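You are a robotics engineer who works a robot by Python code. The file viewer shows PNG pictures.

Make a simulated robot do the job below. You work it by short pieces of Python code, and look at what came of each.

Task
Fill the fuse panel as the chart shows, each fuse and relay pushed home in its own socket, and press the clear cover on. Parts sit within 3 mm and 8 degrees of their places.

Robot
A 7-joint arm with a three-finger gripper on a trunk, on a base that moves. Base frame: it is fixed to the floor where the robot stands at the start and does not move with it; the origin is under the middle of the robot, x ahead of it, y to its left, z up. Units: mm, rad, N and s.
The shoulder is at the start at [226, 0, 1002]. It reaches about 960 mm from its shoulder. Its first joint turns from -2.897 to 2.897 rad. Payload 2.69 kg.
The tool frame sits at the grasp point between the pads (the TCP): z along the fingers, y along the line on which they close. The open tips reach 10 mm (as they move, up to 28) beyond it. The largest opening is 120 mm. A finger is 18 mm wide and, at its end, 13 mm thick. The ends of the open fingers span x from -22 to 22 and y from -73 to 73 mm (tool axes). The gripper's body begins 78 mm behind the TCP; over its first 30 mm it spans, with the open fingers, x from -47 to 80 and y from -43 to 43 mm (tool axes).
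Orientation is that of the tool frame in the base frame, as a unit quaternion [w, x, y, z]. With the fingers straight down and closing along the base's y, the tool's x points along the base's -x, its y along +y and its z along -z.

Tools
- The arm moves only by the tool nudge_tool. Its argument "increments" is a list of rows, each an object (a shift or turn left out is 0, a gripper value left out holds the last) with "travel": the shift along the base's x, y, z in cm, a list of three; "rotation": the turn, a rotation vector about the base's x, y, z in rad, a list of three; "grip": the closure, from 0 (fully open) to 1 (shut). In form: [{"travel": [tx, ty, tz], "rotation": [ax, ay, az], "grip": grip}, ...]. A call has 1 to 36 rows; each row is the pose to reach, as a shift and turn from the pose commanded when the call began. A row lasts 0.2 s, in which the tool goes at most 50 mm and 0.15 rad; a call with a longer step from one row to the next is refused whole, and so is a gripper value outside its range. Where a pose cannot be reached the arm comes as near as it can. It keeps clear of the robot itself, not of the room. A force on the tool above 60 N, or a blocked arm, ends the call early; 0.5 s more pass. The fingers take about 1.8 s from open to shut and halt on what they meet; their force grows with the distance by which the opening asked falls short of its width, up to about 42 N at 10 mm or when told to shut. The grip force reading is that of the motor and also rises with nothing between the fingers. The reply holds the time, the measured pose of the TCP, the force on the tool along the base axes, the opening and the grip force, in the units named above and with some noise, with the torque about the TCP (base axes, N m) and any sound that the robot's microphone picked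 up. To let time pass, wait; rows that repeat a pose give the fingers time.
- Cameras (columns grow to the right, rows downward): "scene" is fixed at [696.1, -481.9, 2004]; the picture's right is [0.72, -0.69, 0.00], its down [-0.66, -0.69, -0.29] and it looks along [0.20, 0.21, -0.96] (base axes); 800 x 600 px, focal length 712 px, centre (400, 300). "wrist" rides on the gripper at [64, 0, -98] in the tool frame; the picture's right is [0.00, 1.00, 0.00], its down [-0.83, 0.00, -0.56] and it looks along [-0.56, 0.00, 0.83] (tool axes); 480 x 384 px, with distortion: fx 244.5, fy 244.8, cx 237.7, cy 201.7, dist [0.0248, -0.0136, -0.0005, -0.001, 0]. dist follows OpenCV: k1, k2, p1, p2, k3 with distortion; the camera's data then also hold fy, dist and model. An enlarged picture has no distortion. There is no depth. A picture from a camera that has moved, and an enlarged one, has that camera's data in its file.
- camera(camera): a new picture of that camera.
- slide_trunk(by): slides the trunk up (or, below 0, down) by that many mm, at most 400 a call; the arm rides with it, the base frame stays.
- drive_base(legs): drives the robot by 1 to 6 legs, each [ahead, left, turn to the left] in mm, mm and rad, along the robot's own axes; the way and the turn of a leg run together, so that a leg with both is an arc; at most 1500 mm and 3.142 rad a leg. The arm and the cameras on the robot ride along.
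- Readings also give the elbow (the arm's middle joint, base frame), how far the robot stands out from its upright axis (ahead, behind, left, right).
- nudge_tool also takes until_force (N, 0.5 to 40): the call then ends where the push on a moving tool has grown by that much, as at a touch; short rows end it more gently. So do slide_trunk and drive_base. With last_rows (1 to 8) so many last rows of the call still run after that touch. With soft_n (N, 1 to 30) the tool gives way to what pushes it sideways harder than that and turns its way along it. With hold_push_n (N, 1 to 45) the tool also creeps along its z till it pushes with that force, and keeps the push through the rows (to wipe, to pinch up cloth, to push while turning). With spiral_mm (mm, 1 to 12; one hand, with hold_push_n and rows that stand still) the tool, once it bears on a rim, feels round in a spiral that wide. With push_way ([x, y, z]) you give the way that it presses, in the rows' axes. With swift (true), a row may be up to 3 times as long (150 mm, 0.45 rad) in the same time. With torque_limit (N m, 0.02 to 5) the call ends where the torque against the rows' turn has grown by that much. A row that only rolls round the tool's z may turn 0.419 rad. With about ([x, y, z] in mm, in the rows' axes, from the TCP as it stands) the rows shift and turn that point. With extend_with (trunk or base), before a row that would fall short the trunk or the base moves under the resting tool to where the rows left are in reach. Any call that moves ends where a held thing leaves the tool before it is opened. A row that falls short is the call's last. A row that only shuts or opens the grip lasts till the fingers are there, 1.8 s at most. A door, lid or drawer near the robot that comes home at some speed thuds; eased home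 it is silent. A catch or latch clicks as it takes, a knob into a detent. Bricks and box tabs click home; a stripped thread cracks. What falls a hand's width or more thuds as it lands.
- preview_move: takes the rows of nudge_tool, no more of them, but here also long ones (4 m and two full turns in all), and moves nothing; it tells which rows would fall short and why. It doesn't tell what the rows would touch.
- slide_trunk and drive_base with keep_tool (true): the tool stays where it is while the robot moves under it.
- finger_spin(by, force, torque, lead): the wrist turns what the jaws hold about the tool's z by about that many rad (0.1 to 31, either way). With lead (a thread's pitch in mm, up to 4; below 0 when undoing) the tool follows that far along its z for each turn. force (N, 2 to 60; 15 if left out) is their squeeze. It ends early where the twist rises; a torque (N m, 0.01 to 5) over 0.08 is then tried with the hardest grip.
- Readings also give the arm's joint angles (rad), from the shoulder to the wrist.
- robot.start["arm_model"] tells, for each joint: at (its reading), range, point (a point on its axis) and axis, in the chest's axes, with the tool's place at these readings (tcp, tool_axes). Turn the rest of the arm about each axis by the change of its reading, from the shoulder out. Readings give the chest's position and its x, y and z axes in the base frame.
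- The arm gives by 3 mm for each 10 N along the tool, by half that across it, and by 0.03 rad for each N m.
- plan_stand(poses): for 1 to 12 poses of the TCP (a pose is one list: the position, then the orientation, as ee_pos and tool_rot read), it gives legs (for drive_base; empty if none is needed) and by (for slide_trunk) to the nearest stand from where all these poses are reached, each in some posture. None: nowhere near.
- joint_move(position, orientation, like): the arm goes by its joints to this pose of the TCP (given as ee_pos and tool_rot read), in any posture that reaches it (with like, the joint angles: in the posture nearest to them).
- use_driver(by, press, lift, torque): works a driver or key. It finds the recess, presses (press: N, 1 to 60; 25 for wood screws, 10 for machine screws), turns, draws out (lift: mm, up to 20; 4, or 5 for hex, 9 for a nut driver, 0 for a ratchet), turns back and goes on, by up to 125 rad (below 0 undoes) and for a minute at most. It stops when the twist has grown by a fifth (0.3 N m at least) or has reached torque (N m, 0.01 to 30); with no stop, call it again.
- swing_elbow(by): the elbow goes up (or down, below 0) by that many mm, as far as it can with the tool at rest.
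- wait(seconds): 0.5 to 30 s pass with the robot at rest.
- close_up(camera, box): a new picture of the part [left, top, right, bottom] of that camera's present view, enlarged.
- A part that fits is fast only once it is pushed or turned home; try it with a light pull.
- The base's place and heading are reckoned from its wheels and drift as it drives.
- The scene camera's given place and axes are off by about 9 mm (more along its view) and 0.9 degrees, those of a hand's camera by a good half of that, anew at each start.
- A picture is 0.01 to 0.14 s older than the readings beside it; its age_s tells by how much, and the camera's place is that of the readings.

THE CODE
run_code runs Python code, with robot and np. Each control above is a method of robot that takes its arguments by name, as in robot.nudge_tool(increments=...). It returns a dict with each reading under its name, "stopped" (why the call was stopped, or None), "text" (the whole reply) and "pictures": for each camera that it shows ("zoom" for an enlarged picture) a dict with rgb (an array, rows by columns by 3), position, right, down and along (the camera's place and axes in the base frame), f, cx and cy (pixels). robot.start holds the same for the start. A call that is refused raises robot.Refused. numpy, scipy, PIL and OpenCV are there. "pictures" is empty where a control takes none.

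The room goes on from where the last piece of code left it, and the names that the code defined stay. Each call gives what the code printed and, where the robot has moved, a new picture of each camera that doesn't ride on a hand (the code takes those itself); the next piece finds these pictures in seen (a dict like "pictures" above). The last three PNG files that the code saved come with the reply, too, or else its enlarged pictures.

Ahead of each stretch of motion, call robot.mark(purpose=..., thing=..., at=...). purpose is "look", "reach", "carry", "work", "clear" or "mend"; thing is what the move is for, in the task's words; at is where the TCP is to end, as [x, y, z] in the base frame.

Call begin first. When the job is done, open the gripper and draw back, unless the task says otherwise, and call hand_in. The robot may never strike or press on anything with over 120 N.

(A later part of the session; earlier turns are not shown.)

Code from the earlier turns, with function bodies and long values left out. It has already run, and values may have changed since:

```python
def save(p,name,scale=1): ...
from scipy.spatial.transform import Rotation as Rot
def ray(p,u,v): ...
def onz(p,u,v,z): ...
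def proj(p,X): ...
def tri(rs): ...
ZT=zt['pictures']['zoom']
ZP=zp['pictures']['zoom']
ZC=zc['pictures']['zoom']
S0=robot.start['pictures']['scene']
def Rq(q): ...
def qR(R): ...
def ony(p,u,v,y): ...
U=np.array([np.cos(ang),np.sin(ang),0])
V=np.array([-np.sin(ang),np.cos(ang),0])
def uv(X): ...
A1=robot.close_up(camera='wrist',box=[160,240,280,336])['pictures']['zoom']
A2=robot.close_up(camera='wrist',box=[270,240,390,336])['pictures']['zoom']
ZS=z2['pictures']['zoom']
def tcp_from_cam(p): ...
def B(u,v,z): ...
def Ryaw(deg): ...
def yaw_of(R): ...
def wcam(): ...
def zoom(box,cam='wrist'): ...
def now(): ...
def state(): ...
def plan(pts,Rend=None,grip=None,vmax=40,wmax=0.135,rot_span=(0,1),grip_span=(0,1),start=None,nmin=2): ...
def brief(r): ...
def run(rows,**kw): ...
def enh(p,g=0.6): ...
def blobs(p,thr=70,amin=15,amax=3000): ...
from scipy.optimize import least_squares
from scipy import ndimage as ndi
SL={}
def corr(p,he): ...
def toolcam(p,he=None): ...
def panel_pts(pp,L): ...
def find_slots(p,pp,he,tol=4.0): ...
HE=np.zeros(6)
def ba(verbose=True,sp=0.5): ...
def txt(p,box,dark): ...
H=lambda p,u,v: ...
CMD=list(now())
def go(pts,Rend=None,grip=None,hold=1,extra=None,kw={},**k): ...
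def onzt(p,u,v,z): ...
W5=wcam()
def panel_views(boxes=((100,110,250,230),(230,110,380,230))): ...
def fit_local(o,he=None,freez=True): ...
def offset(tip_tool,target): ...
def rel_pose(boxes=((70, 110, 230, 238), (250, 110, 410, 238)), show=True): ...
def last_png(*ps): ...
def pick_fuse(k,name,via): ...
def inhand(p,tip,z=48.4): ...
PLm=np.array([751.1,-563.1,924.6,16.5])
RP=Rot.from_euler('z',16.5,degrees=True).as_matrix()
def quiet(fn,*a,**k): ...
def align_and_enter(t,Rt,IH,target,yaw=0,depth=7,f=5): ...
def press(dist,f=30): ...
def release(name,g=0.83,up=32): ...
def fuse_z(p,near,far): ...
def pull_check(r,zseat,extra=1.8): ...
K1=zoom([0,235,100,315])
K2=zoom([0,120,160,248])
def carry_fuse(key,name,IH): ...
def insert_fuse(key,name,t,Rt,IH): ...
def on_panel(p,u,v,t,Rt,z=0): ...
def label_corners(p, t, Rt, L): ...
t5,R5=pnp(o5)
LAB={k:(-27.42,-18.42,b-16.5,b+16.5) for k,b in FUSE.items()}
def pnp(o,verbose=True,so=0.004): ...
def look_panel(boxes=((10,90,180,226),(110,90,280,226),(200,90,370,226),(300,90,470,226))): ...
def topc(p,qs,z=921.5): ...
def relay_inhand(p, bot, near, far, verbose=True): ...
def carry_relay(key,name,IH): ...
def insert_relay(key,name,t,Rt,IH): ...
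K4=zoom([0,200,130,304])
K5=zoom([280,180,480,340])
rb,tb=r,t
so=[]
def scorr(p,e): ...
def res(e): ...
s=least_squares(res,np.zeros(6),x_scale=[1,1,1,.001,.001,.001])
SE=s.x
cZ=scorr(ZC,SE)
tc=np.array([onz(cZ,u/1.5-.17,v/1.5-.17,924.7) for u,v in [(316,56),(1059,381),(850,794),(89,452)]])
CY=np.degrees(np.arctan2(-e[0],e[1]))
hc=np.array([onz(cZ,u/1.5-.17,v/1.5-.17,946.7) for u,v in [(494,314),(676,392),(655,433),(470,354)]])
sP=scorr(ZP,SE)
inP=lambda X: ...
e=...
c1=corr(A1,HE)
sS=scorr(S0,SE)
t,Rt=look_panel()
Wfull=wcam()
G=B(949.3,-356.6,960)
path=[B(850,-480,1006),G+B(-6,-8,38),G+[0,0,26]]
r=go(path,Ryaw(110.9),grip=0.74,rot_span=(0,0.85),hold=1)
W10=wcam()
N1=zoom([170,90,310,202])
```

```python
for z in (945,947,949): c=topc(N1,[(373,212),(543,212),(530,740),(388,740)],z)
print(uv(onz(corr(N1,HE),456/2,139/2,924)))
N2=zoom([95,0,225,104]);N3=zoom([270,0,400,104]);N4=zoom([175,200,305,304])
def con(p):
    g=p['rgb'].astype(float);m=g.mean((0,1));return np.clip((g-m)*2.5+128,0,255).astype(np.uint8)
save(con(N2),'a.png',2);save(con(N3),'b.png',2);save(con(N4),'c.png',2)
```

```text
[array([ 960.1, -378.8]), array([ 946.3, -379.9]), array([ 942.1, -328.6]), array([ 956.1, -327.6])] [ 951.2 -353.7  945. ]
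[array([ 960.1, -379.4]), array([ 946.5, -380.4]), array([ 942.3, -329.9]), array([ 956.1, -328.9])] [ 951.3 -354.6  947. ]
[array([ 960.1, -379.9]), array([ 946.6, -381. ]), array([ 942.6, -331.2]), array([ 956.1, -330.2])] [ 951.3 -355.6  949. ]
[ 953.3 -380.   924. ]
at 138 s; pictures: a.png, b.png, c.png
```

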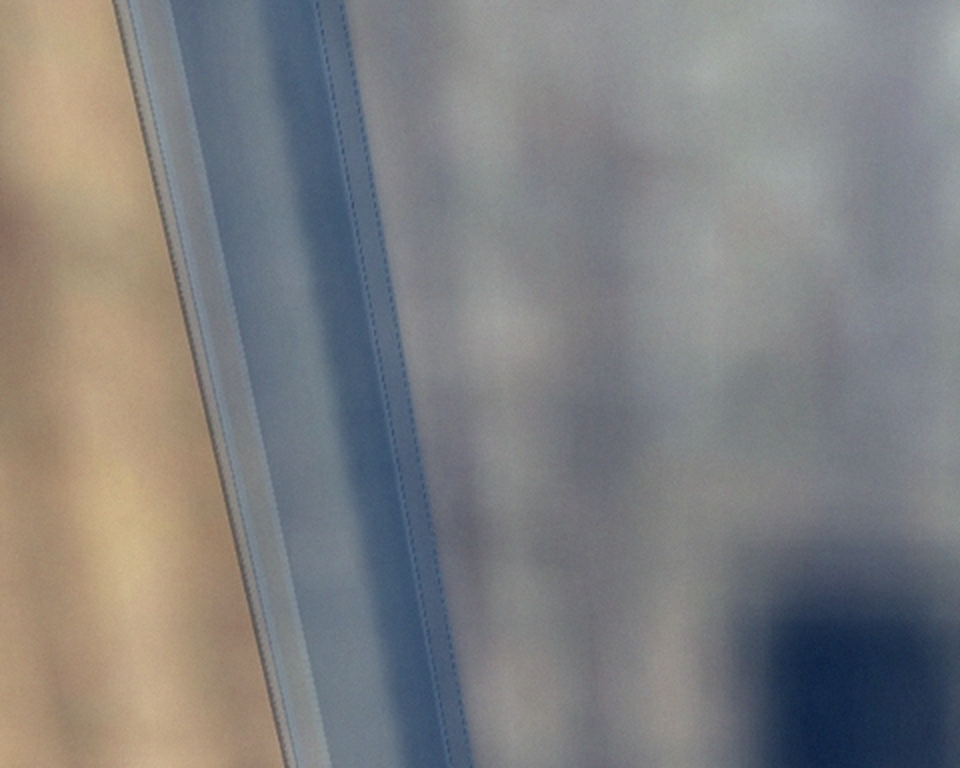

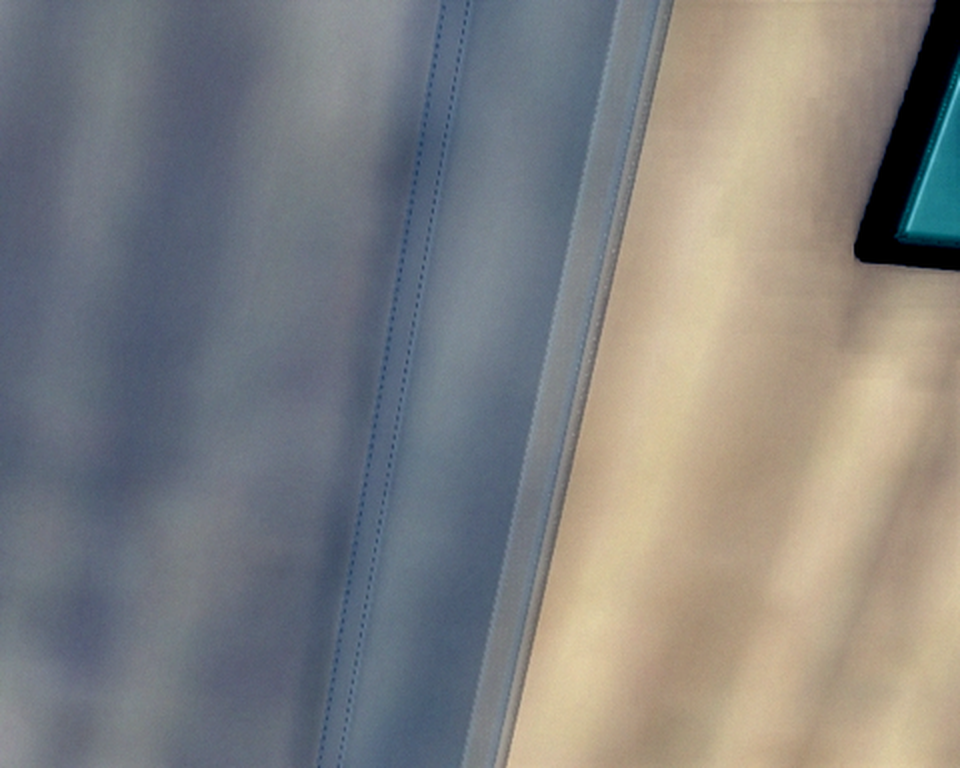

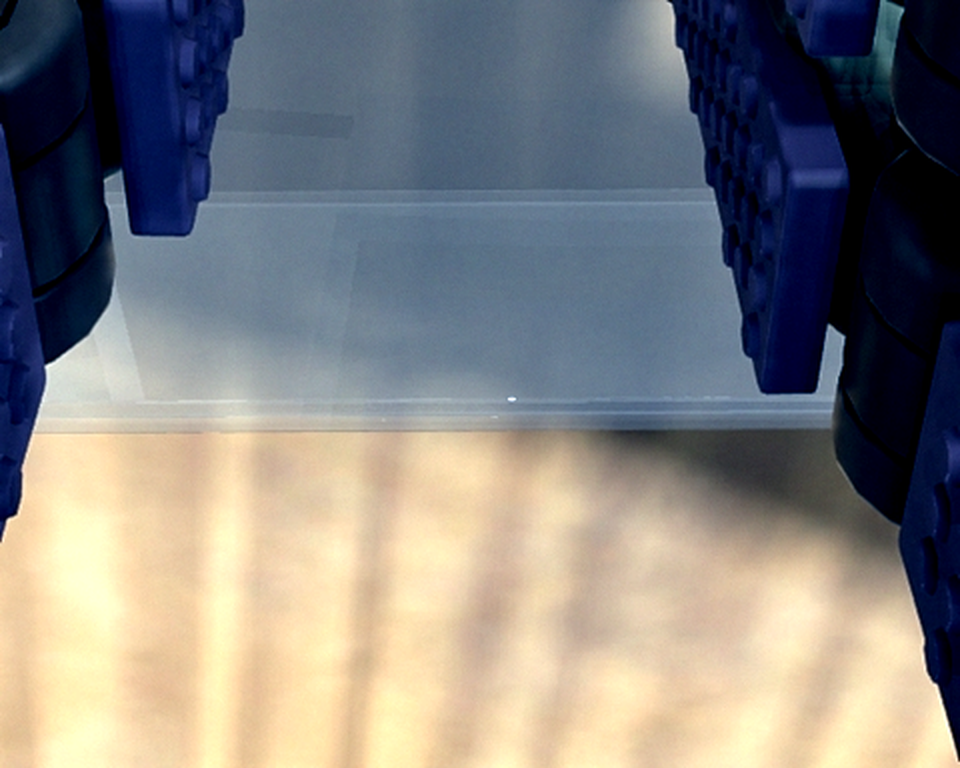

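```python
P,R=now();d=B(951.3,-355.1,959.5)-P;print(uv(d))
G=CMD[0]+d*[0.85,0.85,1]
r=go([G+[0,0,12],G],hold=1,extra=1.0,vmax=16)
state();W11=wcam();N5=zoom([170,100,310,212]);last_png(W11,N5)
```

```text
[  1.3   2.4 -26.2]
t 139.9 F [0.3, 0.4, 1.1] T [0.0, -0.04, 0.02] w 14.2 ff 37.1 stop None q [-0.609, 1.909, 1.527, 1.129, 1.278, 1.754, 0.948] elb [663.0, -18.1, 1120.4]
['mean force: [-0.07, 0.2, -0.13]', "joints allow a turn about the tool's z of: [2.094, -4.014]"]
uvz [ 952.53 -356.19  959.73] yaw 110.95 toolz [-0.0017 -0.0013 -1.    ]
at 140 s; pictures: scene, a.png, b.png
```

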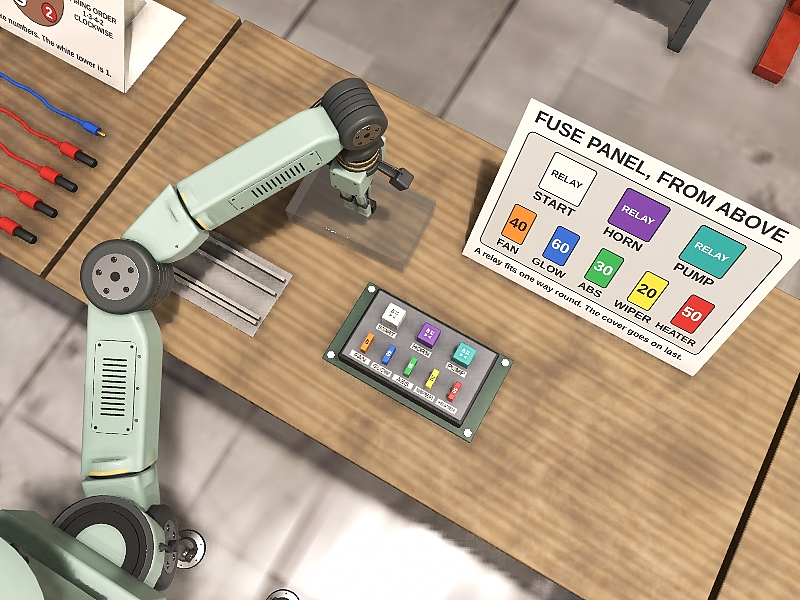

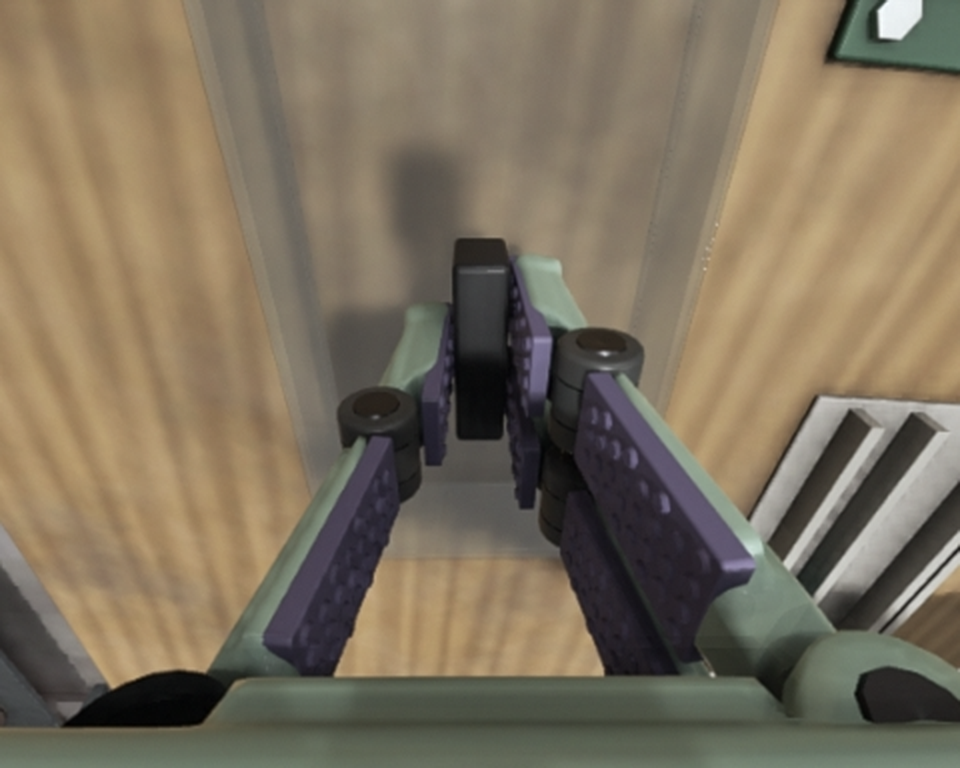

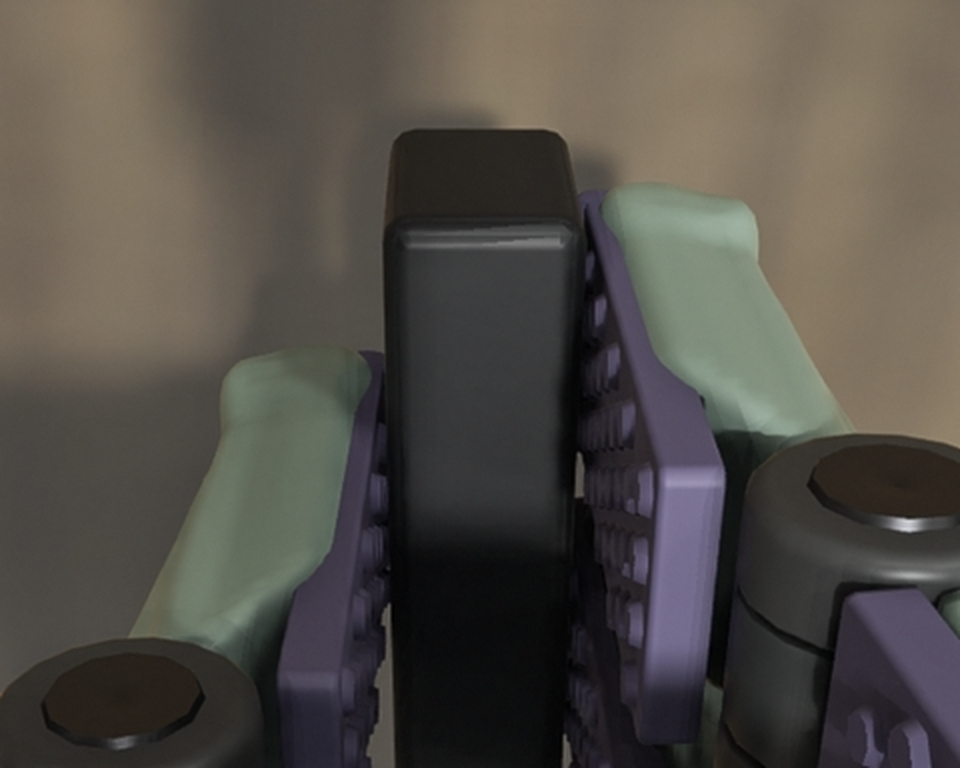

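```python
O1=zoom([80,0,210,104]);O2=zoom([290,0,420,104]);O3=zoom([180,205,300,301]);O4=zoom([110,130,210,210]);O5=zoom([290,110,390,190])
save(np.hstack([con(O1),con(O2)]),'a.png',2);save(con(O3),'b.png',2);save(np.hstack([con(O4),con(O5)]),'c.png',2)
```

```text
at 140 s; pictures: a.png, b.png, c.png
```

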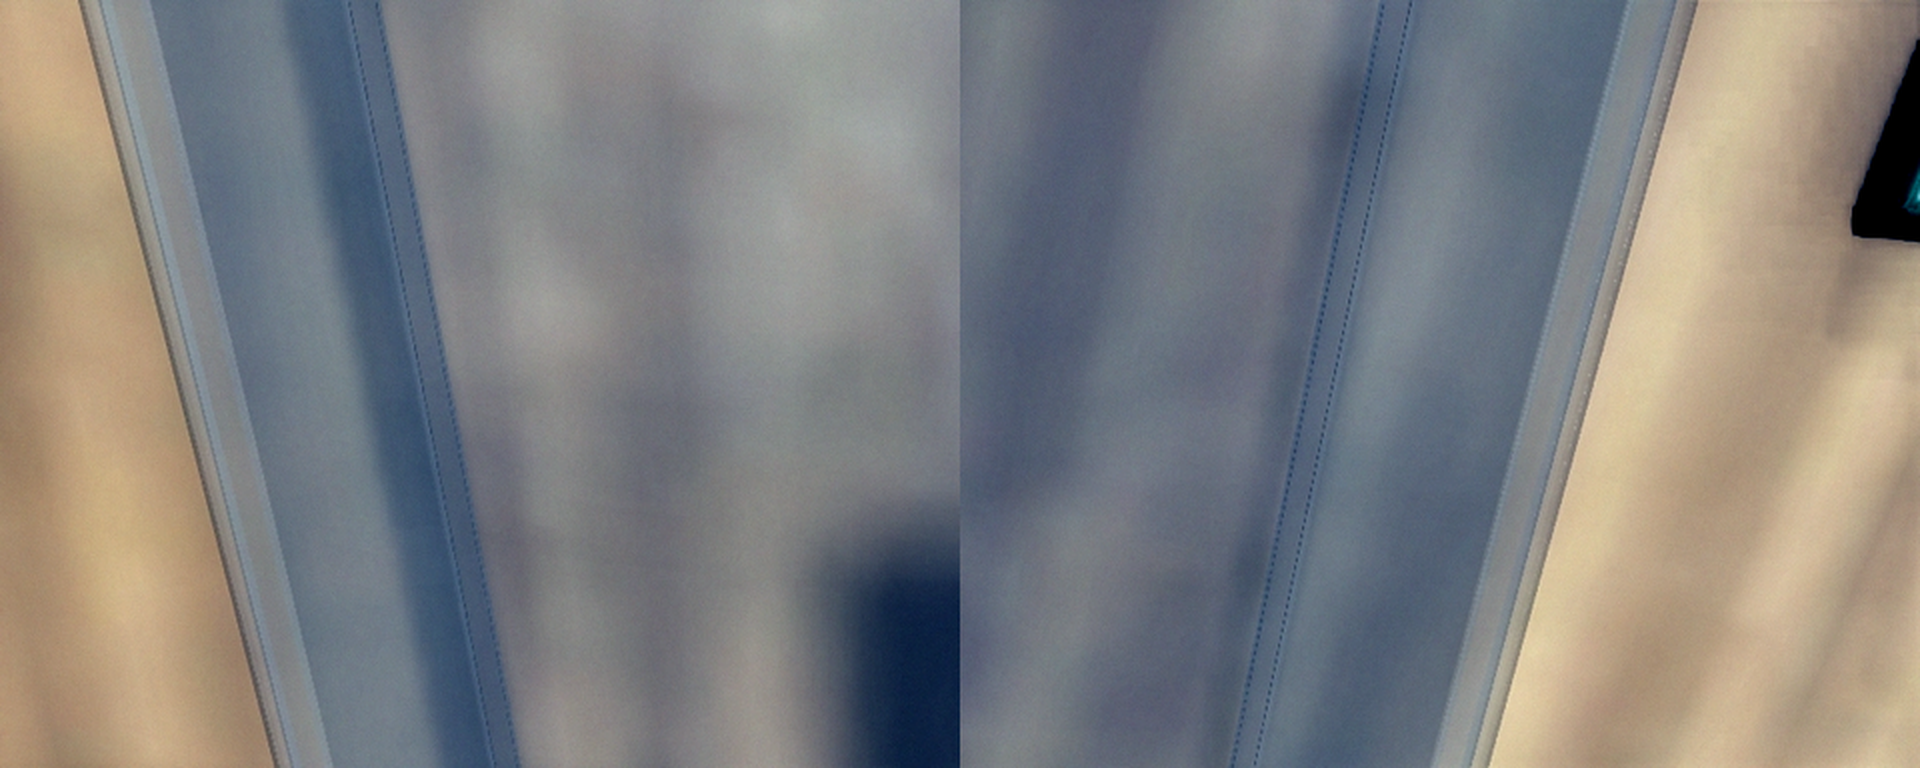

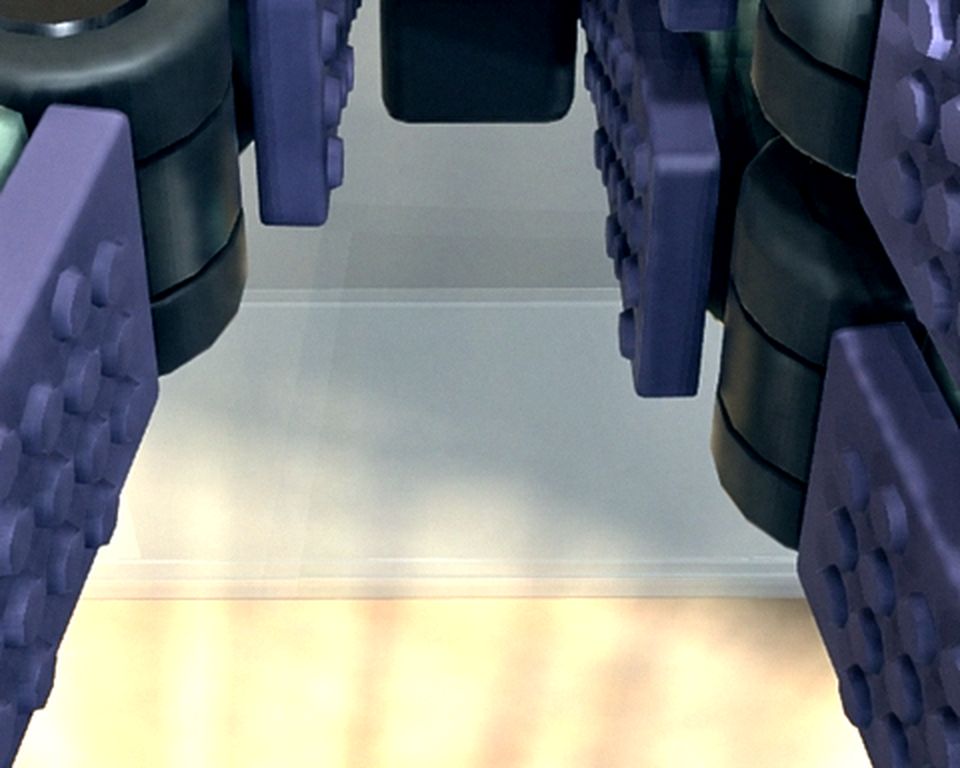

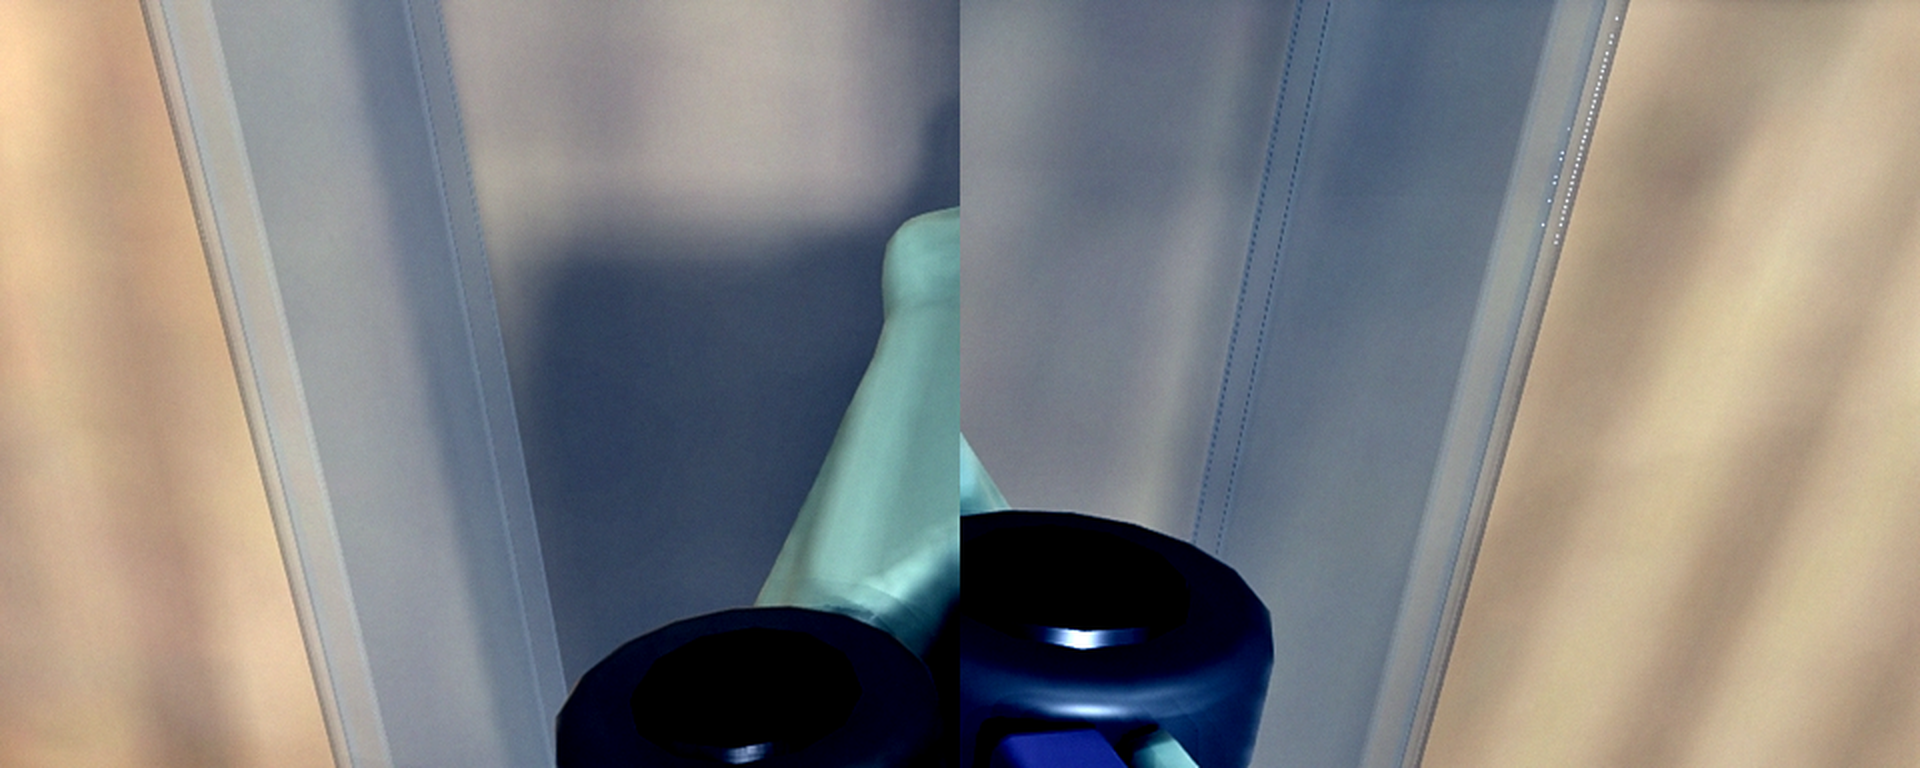

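```python
ED=[('Lt',O1,79,0),('Lt',O1,275,767),('Lt',O4,140,0),('Lt',O4,337,767),('Rt',O2,737,0),('Rt',O2,530,767),('Rt',O5,670,0),('Rt',O5,463,767),
('Lbo',O1,347,0),('Lbo',O1,496,767),('Lbi',O1,376,0),('Lbi',O1,519,767),('Lbo',O4,407,0),('Lbo',O4,545,725),('Lbi',O4,438,0),('Lbi',O4,563,680),
('Rbi',O2,423,0),('Rbi',O2,274,767),('Rbo',O2,452,0),('Rbo',O2,296,767),('Rbi',O5,340,0),('Rbi',O5,238,540),('Rbo',O5,369,0),('Rbo',O5,259,550),
('Ft',O3,120,599),('Ft',O3,780,597),('Fbi',O3,300,289),('Fbi',O3,600,288),('Hft',O3,480,122),('Hnb',N5,480,129)]
def cover_fit(ED,fix=None):
    def res(x):
        c=x[:3];Rc=Rot.from_rotvec(x[3:6]).as_matrix();W,h,wall,hh,dL=x[6:11];L=W+dL;r=[]
        for k,p,u,v in ED:
            o,d=ray(toolcam(p),u/2-.25,v/2-.25);o=Rc.T@(o-c);d=Rc.T@d
            if k[0]=='H':
                z=-hh+0.4 if k=='Hft' else 0.9;X=o+d*(z-o[2])/d[2];r.append((X[0]+(24.6 if k=='Hft' else -24.9))/0.3);continue
            z=0.2 if k[1]=='t' else h;X=o+d*(z-o[2])/d[2]
            off={'t':0.1,'bo':0.4,'bi':wall-0.4}[k[1:]]
            if k=='Fbi': off=wall
            r.append({'L':X[1]+W-off,'R':X[1]-W+off,'F':X[0]+L-off}[k[0]]/0.12)
        return np.r_[r,(W-62.7)/0.3,(h-43)/1.5,(wall-3)/0.5,(hh-24)/1.0,(dL-44.8)/0.3,x[3:5]/0.005]
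    s=least_squares(res,[0,0,36,0,0,0,62.7,43,3,24,44.8]);sd=np.sqrt(np.diag(np.linalg.inv(s.jac.T@s.jac)))
    print(s.x.round(4),'\n',sd.round(4),'\n',s.fun.round(1));return s.x
CF=cover_fit(ED)
CRt=Rot.from_rotvec(CF[3:6]).as_matrix();CB=CF[:3]+CRt@[0,0,CF[7]];print('rim centre in tool',CB)
```

```text
[-1.77700e-01 -5.41000e-02  3.52272e+01  2.10000e-03  3.00000e-04
  4.00000e-03  6.28967e+01  4.39634e+01  2.97060e+00  2.44995e+01
  4.45205e+01] 
 [0.3427 0.0651 0.511  0.0011 0.0014 0.0006 0.2439 0.2039 0.0589 0.4635
 0.2528] 
 [-0.  -0.3 -0.1  0.1 -0.1  0.8  0.   0.9 -0.3  0.9 -0.2  0.5 -0.5 -1.6
  0.9  0.3 -0.4  1.  -0.1  0.  -1.2  1.6 -1.7 -0.6  0.9 -0.1 -0.3 -0.1
 -0.2 -0.7  0.7  0.6 -0.1  0.5 -0.9  0.4  0.1]
rim centre in tool [-0.16398779 -0.14528353 79.19050333]
at 140 s; pictures: none, as the robot has not moved
```

```python
PC=np.array([26.75,0,0])
Rdes=Ryaw(106.5)@CRt.T
E=panel_pts(PLm,PC)[0]-Rdes@CB
robot.mark(purpose='carry',thing='clear cover onto the fuse panel',at=list((E-[0,0,8]).round(0)))
P=CMD[0];at=lambda X,z:np.r_[X[:2],z]
r=go([P+[0,0,32],P+B(-20,-5,80),B(852,-448,1047),at(E+B(3,7,0),1042),E+[0,0,16],E+[0,0,4.5]],Rdes,rot_span=(0.2,0.7),hold=2,vmax=32)
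state();W12=wcam()
t,Rt=look_panel(((60,0,230,136),(150,0,320,136),(250,0,420,136),(250,90,420,226)))
print('rim centre',(t+Rt@CB-PC).round(2),'cover yaw',yaw_of(Rt@CRt)-90,'cover z',(Rt@CRt)[:2,2].round(4))
Q1=zoom([80,0,210,104]);Q2=zoom([290,0,420,104]);Q3=zoom([180,205,300,301])
save(W12,'a.png',2);save(np.hstack([Q1['rgb'],Q2['rgb']]),'b.png',2);save(Q3,'c.png',2)
```

```text
t 143.2 F [0.7, -0.3, -2.6] T [-0.01, 0.0, -0.02] w 14.2 ff 41.8 stop None q [-0.501, 2.035, 1.349, 1.641, 1.08, 1.737, 0.34] elb [673.9, -59.0, 1166.6]
['mean force: [0.21, -0.1, -2.06]', "joints allow a turn about the tool's z of: [2.618, -3.316]"]
uvz [ 778.43 -564.25 1007.8 ] yaw 106.86 toolz [-0.0043 -0.     -1.    ]
n 6 res {} med 0.40 TCP [27.2  -2.09 82.85] yaw 90.19 toolz [-0.0045  0.0017]
rim centre [ 0.24 -1.79  3.66] cover yaw -0.040424808509513355 cover z [-0.0025  0.0014]
at 143 s; pictures: scene, a.png, b.png, c.png
```

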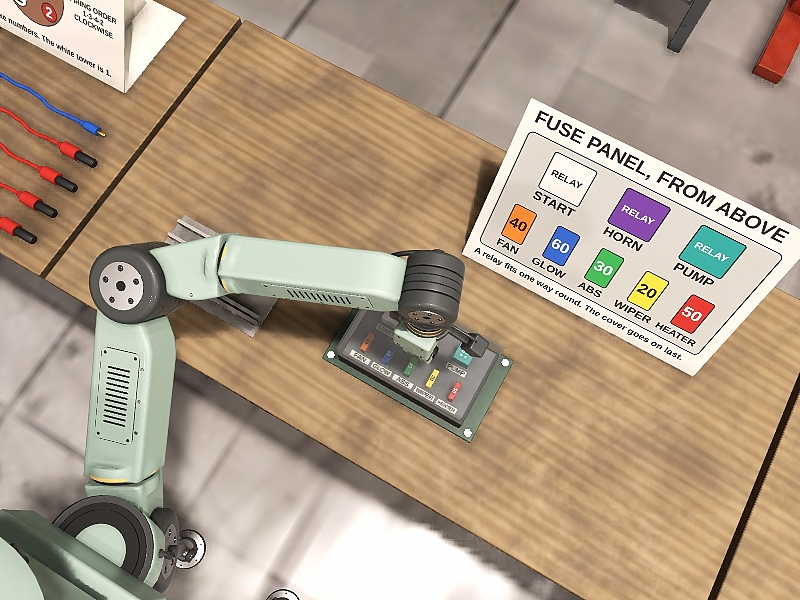

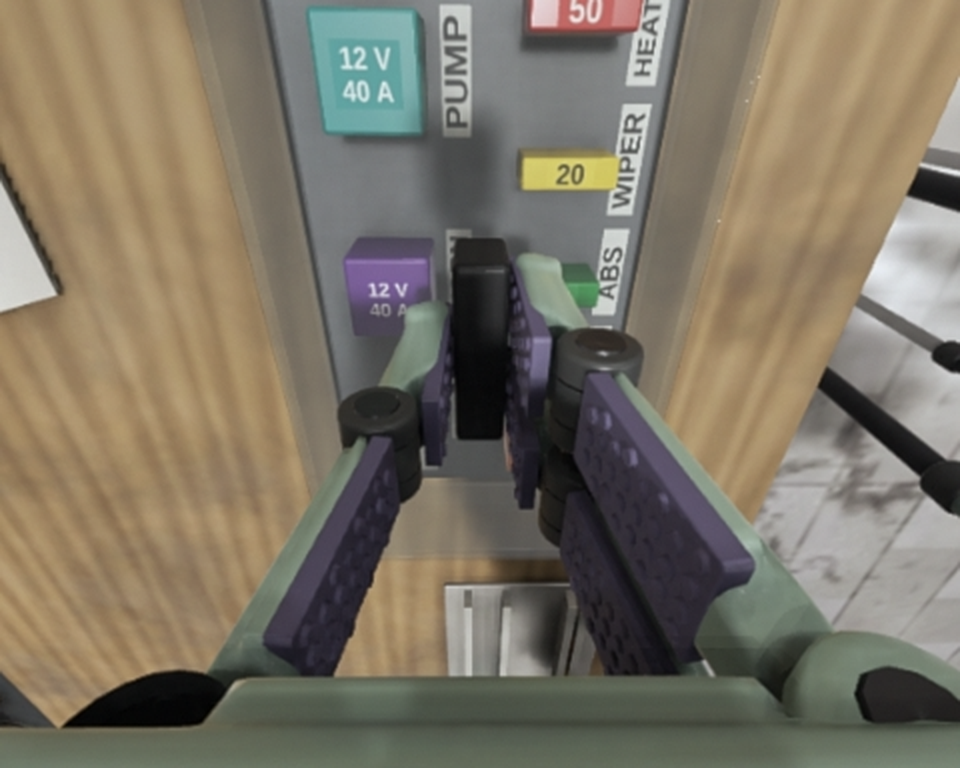

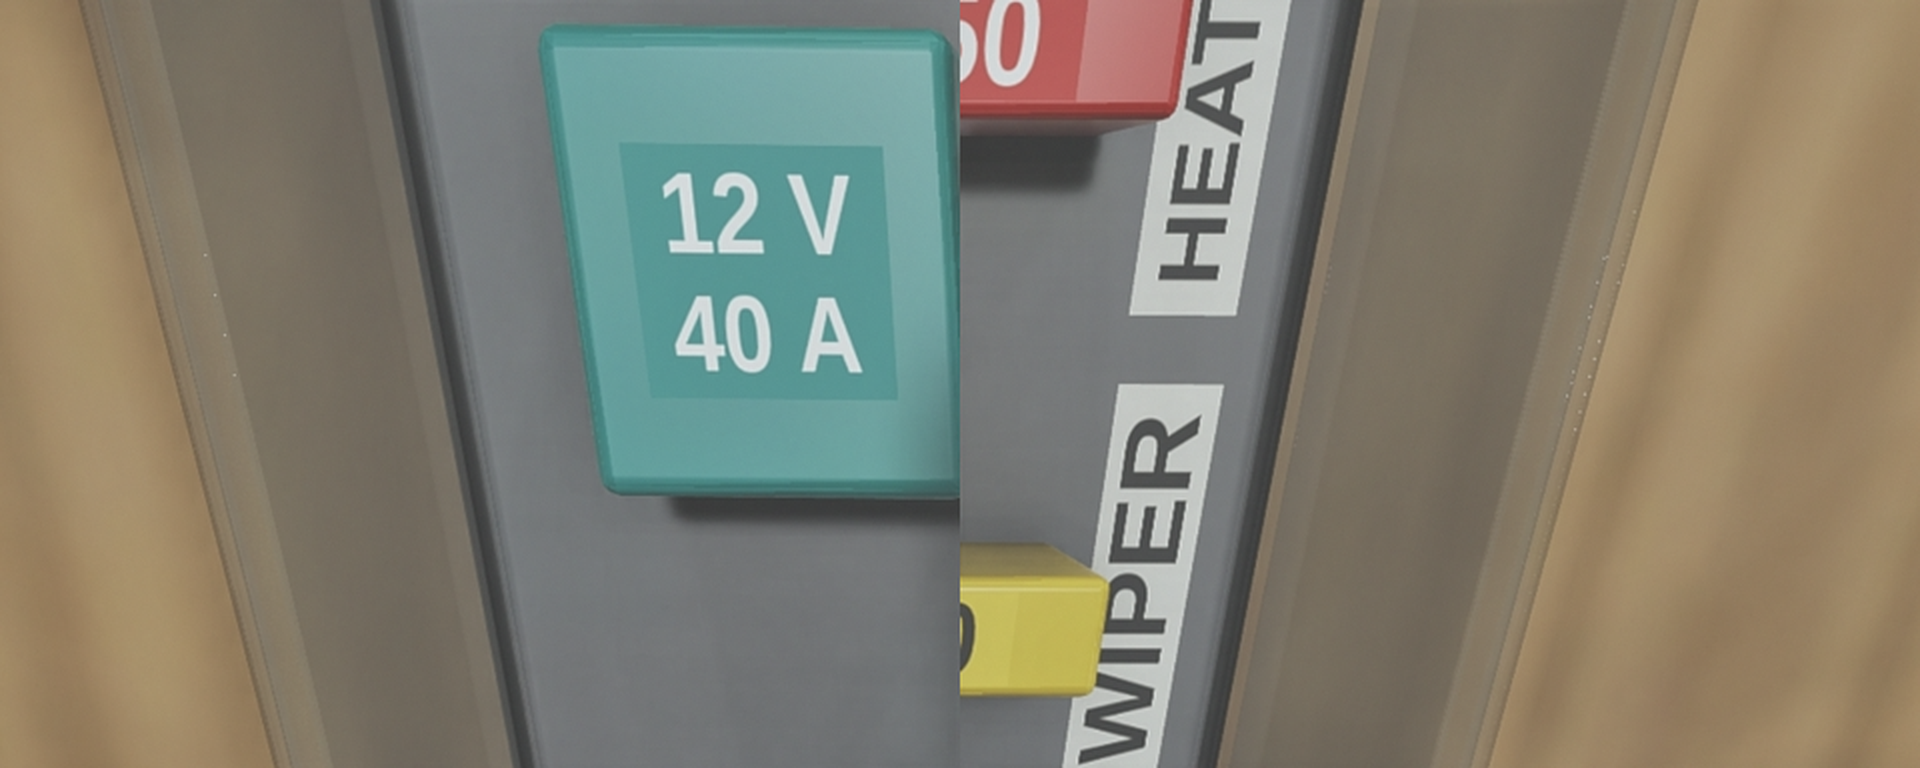

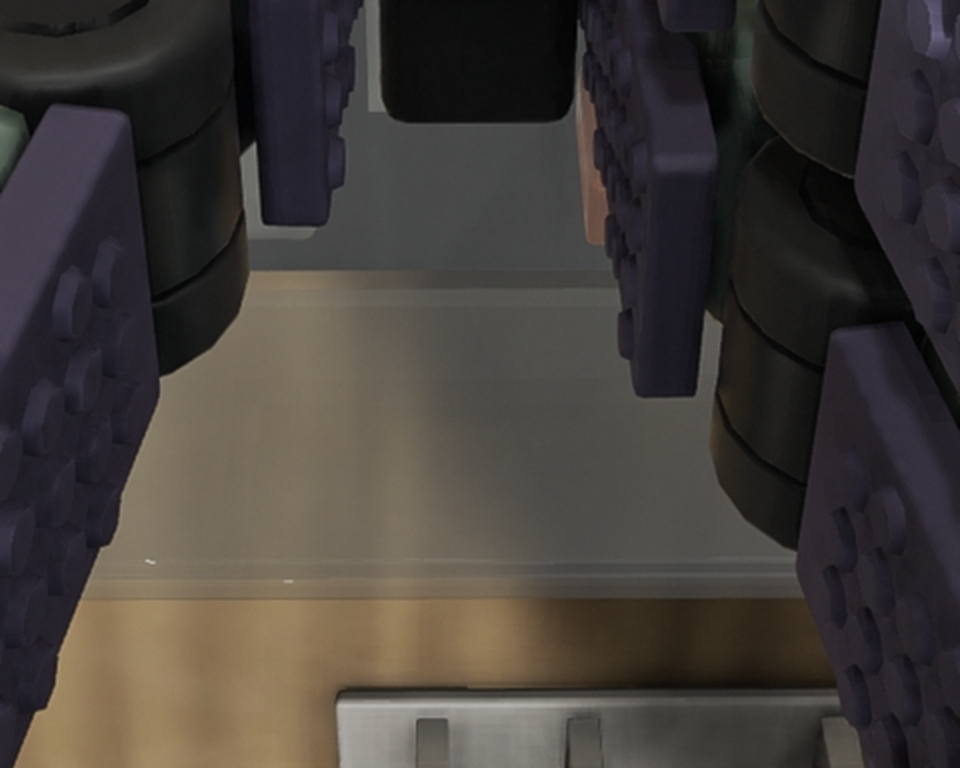

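```python
Z1=zoom([200,0,300,80]);Z2=zoom([265,90,365,170])
o=[]
for p in (Z1,Z2,Q2):
    for k,L in LAB.items(): o+=[(p,k+n,q[0],q[1]) for n,q in label_corners(p,t,Rt,L).items()]
print([q[1] for q in o])
o+=[(Q2,'HEATER11',169/2-.25,315/2-.25),(Q2,'HEATER01',277/2-.25,316/2-.25),(Q2,'WIPER10',159/2-.25,384/2-.25),(Q2,'WIPER00',264/2-.25,385/2-.25)]
t2,R2=pnp(o);print('rim centre',(t2+R2@CB-PC).round(2))
for p,u,v in [(Q1,404,0),(Q1,537,767),(Q2,377,0),(Q2,240,767),(Q3,300,270),(Q3,600,270)]: print(on_panel(p,u/2-.25,v/2-.25,t2,R2,-0.4).round(2))
last_png(Z1,Z2)
```

```text
['PUMP01', 'PUMP11', 'ABS01', 'ABS00', 'WIPER00']
n 9 res {} med 0.97 TCP [27.22 -2.34 82.96] yaw 90.23 toolz [-0.0043  0.004 ]
rim centre [ 0.27 -1.86  3.77]
[ 86.45 -79.29  -0.4 ]
[ 86.89 -23.05  -0.4 ]
[-31.1  -80.05  -0.4 ]
[-31.69 -23.29  -0.4 ]
[ 47.52 103.68  -0.4 ]
[ 10.14 103.89  -0.4 ]
at 143 s; pictures: a.png, b.png
```

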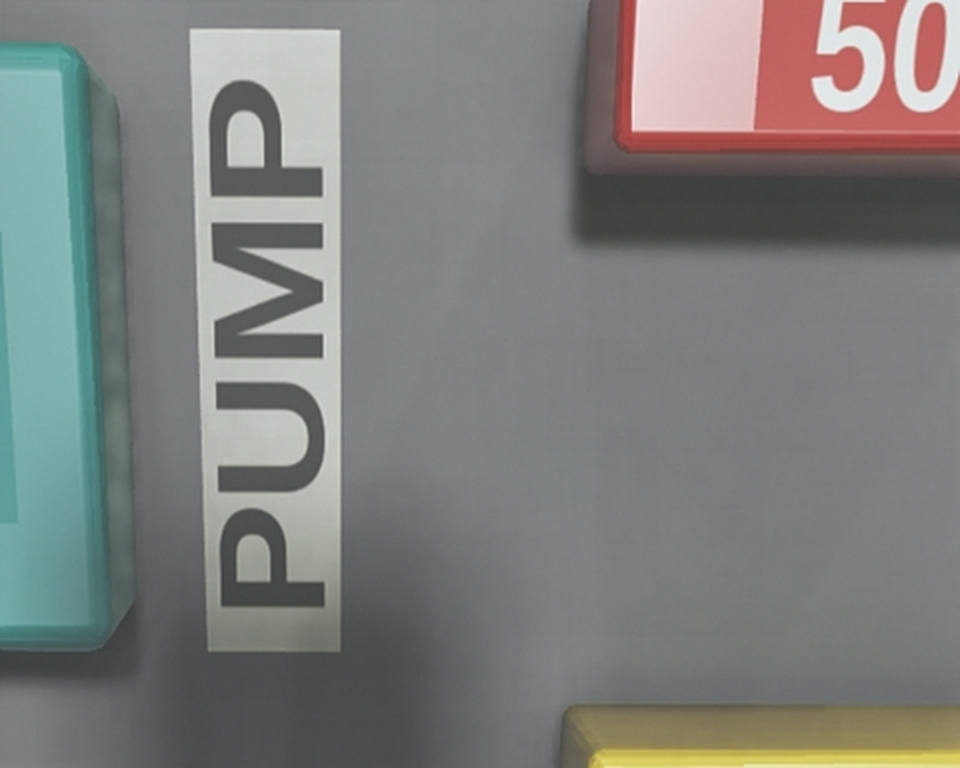

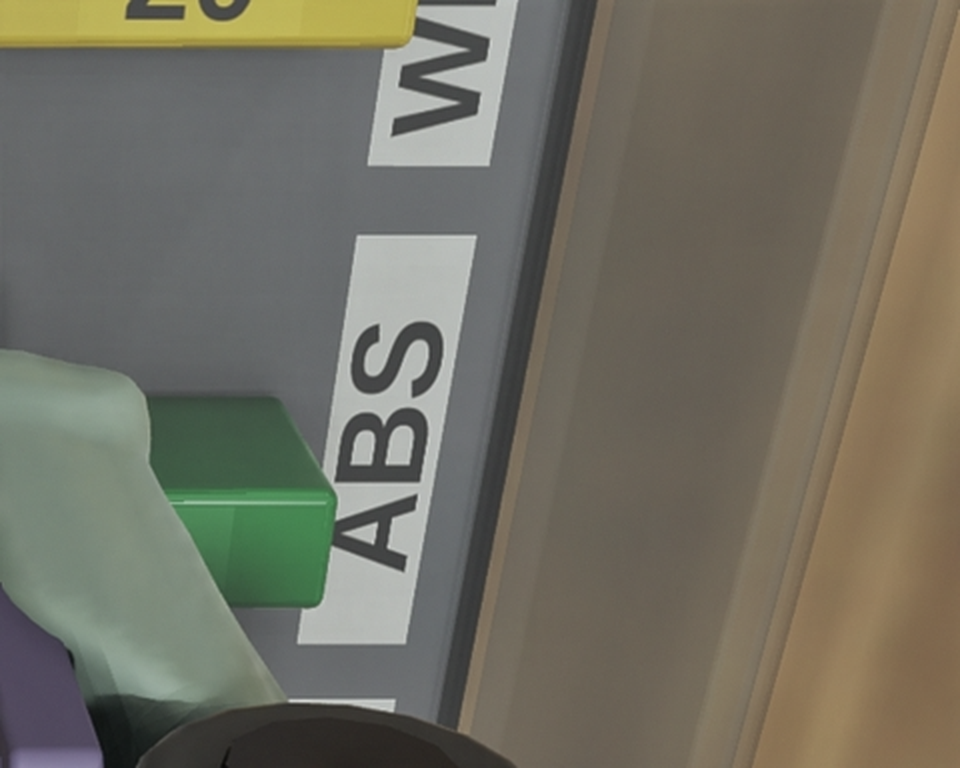

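```python
def profile(p,t,Rt,A,dirv,along,n=161,span=4,z=-0.5):
    g=p['rgb'].astype(np.float32);c=toolcam(p);ds=np.linspace(-span,span,n);acc=[]
    for s in along:
        X=np.array([[A[0]+d*dirv[0]+s*abs(dirv[1]),A[1]+d*dirv[1]+s*abs(dirv[0]),z] for d in ds]);q=proj(c,(X-t)@Rt)
        if q.min()<0 or q[:,0].max()>479 or q[:,1].max()>383: continue
        acc.append(np.stack([ndi.map_coordinates(g[...,k],[q[:,1],q[:,0]],order=1) for k in range(3)],1))
    m=np.mean(acc,0);return ds,m,len(acc)
o+=[(Z1,'PUMP10',190/2-.25,29/2-.25),(Z1,'PUMP00',341/2-.25,30/2-.25),(Z2,'WIPER11',367/2-.25,166/2-.25),(Z2,'WIPER01',490/2-.25,166/2-.25),(Z2,'ABS10',357/2-.25,235/2-.25),(Z2,'ABS11',297/2-.25,644/2-.25)]
t2,R2=pnp(o);print('rim centre',(t2+R2@CB-PC).round(2))
for nm,p,A,dv,al in [('far u',Q1,(86,0),(1,0),np.arange(-75,-25,3)),('near u',Q2,(-32.4,0),(-1,0),np.arange(-75,-25,3))]:
    ds,m,n=profile(p,t2,R2,A,dv,al);print(nm,n)
    print([(round(A[0]+d*dv[0],1),int(v[2])) for d,v in zip(ds[::8],m[::8])])
```

```text
n 15 res {} med 0.67 TCP [27.06 -2.47 83.31] yaw 90.15 toolz [-0.0011  0.0046]
rim centre [ 0.37 -1.94  4.12]
far u 17
[(np.float64(82.0), 122), (np.float64(82.4), 123), (np.float64(82.8), 123), (np.float64(83.2), 123), (np.float64(83.6), 123), (np.float64(84.0), 124), (np.float64(84.4), 124), (np.float64(84.8), 124), (np.float64(85.2), 125), (np.float64(85.6), 126), (np.float64(86.0), 125), (np.float64(86.4), 116), (np.float64(86.8), 106), (np.float64(87.2), 102), (np.float64(87.6), 73), (np.float64(88.0), 66), (np.float64(88.4), 61), (np.float64(88.8), 78), (np.float64(89.2), 79), (np.float64(89.6), 101), (np.float64(90.0), 99)]
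near u 17
[(np.float64(-28.4), 124), (np.float64(-28.8), 124), (np.float64(-29.2), 125), (np.float64(-29.6), 125), (np.float64(-30.0), 124), (np.float64(-30.4), 116), (np.float64(-30.8), 110), (np.float64(-31.2), 97), (np.float64(-31.6), 72), (np.float64(-32.0), 69), (np.float64(-32.4), 64), (np.float64(-32.8), 63), (np.float64(-33.2), 75), (np.float64(-33.6), 100), (np.float64(-34.0), 100), (np.float64(-34.4), 99), (np.float64(-34.8), 97), (np.float64(-35.2), 98), (np.float64(-35.6), 99), (np.float64(-36.0), 99), (np.float64(-36.4), 100)]
at 143 s; pictures: none, as the robot has not moved
```

```python
PC=np.array([28.0,-0.1,0])
robot.mark(purpose='work',thing='press the clear cover on',at=list((panel_pts(PLm,PC)[0]+[0,0,71]).round(0)))
d=RP@np.array([0.75,1.6,0])
rows=[dict(travel=[float(d[0]/10),float(d[1]/10),z/10]) for z in (-0.5,-1.5,-3,-4.5,-6,-8,-10)]
r=run(rows,until_force=6)
def look_cover():
    ps=[zoom(b) for b in ([195,0,305,88],[265,85,375,173],[270,0,390,96])]
    P,R=tcp_from_cam(ps[0]);t=RP.T@(P-B(*PLm[:3]));Rt=RP.T@R
    best=None
    for du in (0,-0.8,0.8):
        for dv in (0,-0.8,0.8):
            o=[]
            for p in ps:
                for k,L in LAB.items(): o+=[(p,k+n,q[0],q[1]) for n,q in label_corners(p,t+[du,dv,0],Rt,L).items()]
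            if best is None or len(o)>len(best): best=o
    if len(best)>=3: t,Rt=pnp(best)
    print('rim centre',(t+Rt@CB-PC).round(2),'cover yaw %.2f'%(yaw_of(Rt@CRt)-90),'cover z',(Rt@CRt)[:2,2].round(4));return t,Rt
t,Rt=look_cover();state()
Q1=zoom([80,0,210,104]);Q2=zoom([290,0,420,104]);Q3=zoom([180,205,300,301])
save(np.hstack([Q1['rgb'],Q2['rgb']]),'b.png',2);save(Q3,'c.png',2)
```

```text
t 144.9 F [2.0, -2.0, 0.1] T [-0.11, -0.04, 0.03] w 14.2 ff 42.2 stop None q [-0.513, 2.023, 1.354, 1.662, 1.091, 1.719, 0.337] elb [672.4, -52.7, 1163.3]
["joints allow a turn about the tool's z of: [2.793, -3.316]"]
n 5 res {} med 0.57 TCP [27.58 -0.09 74.17] yaw 90.20 toolz [-0.0021 -0.0017]
rim centre [-0.45  0.04 -5.02] cover yaw -0.03 cover z [-0.0001 -0.002 ]
uvz [ 779.5  -563.12  999.56] yaw 106.82 toolz [-0.0018 -0.0053 -1.    ]
at 145 s; pictures: scene, b.png, c.png
```

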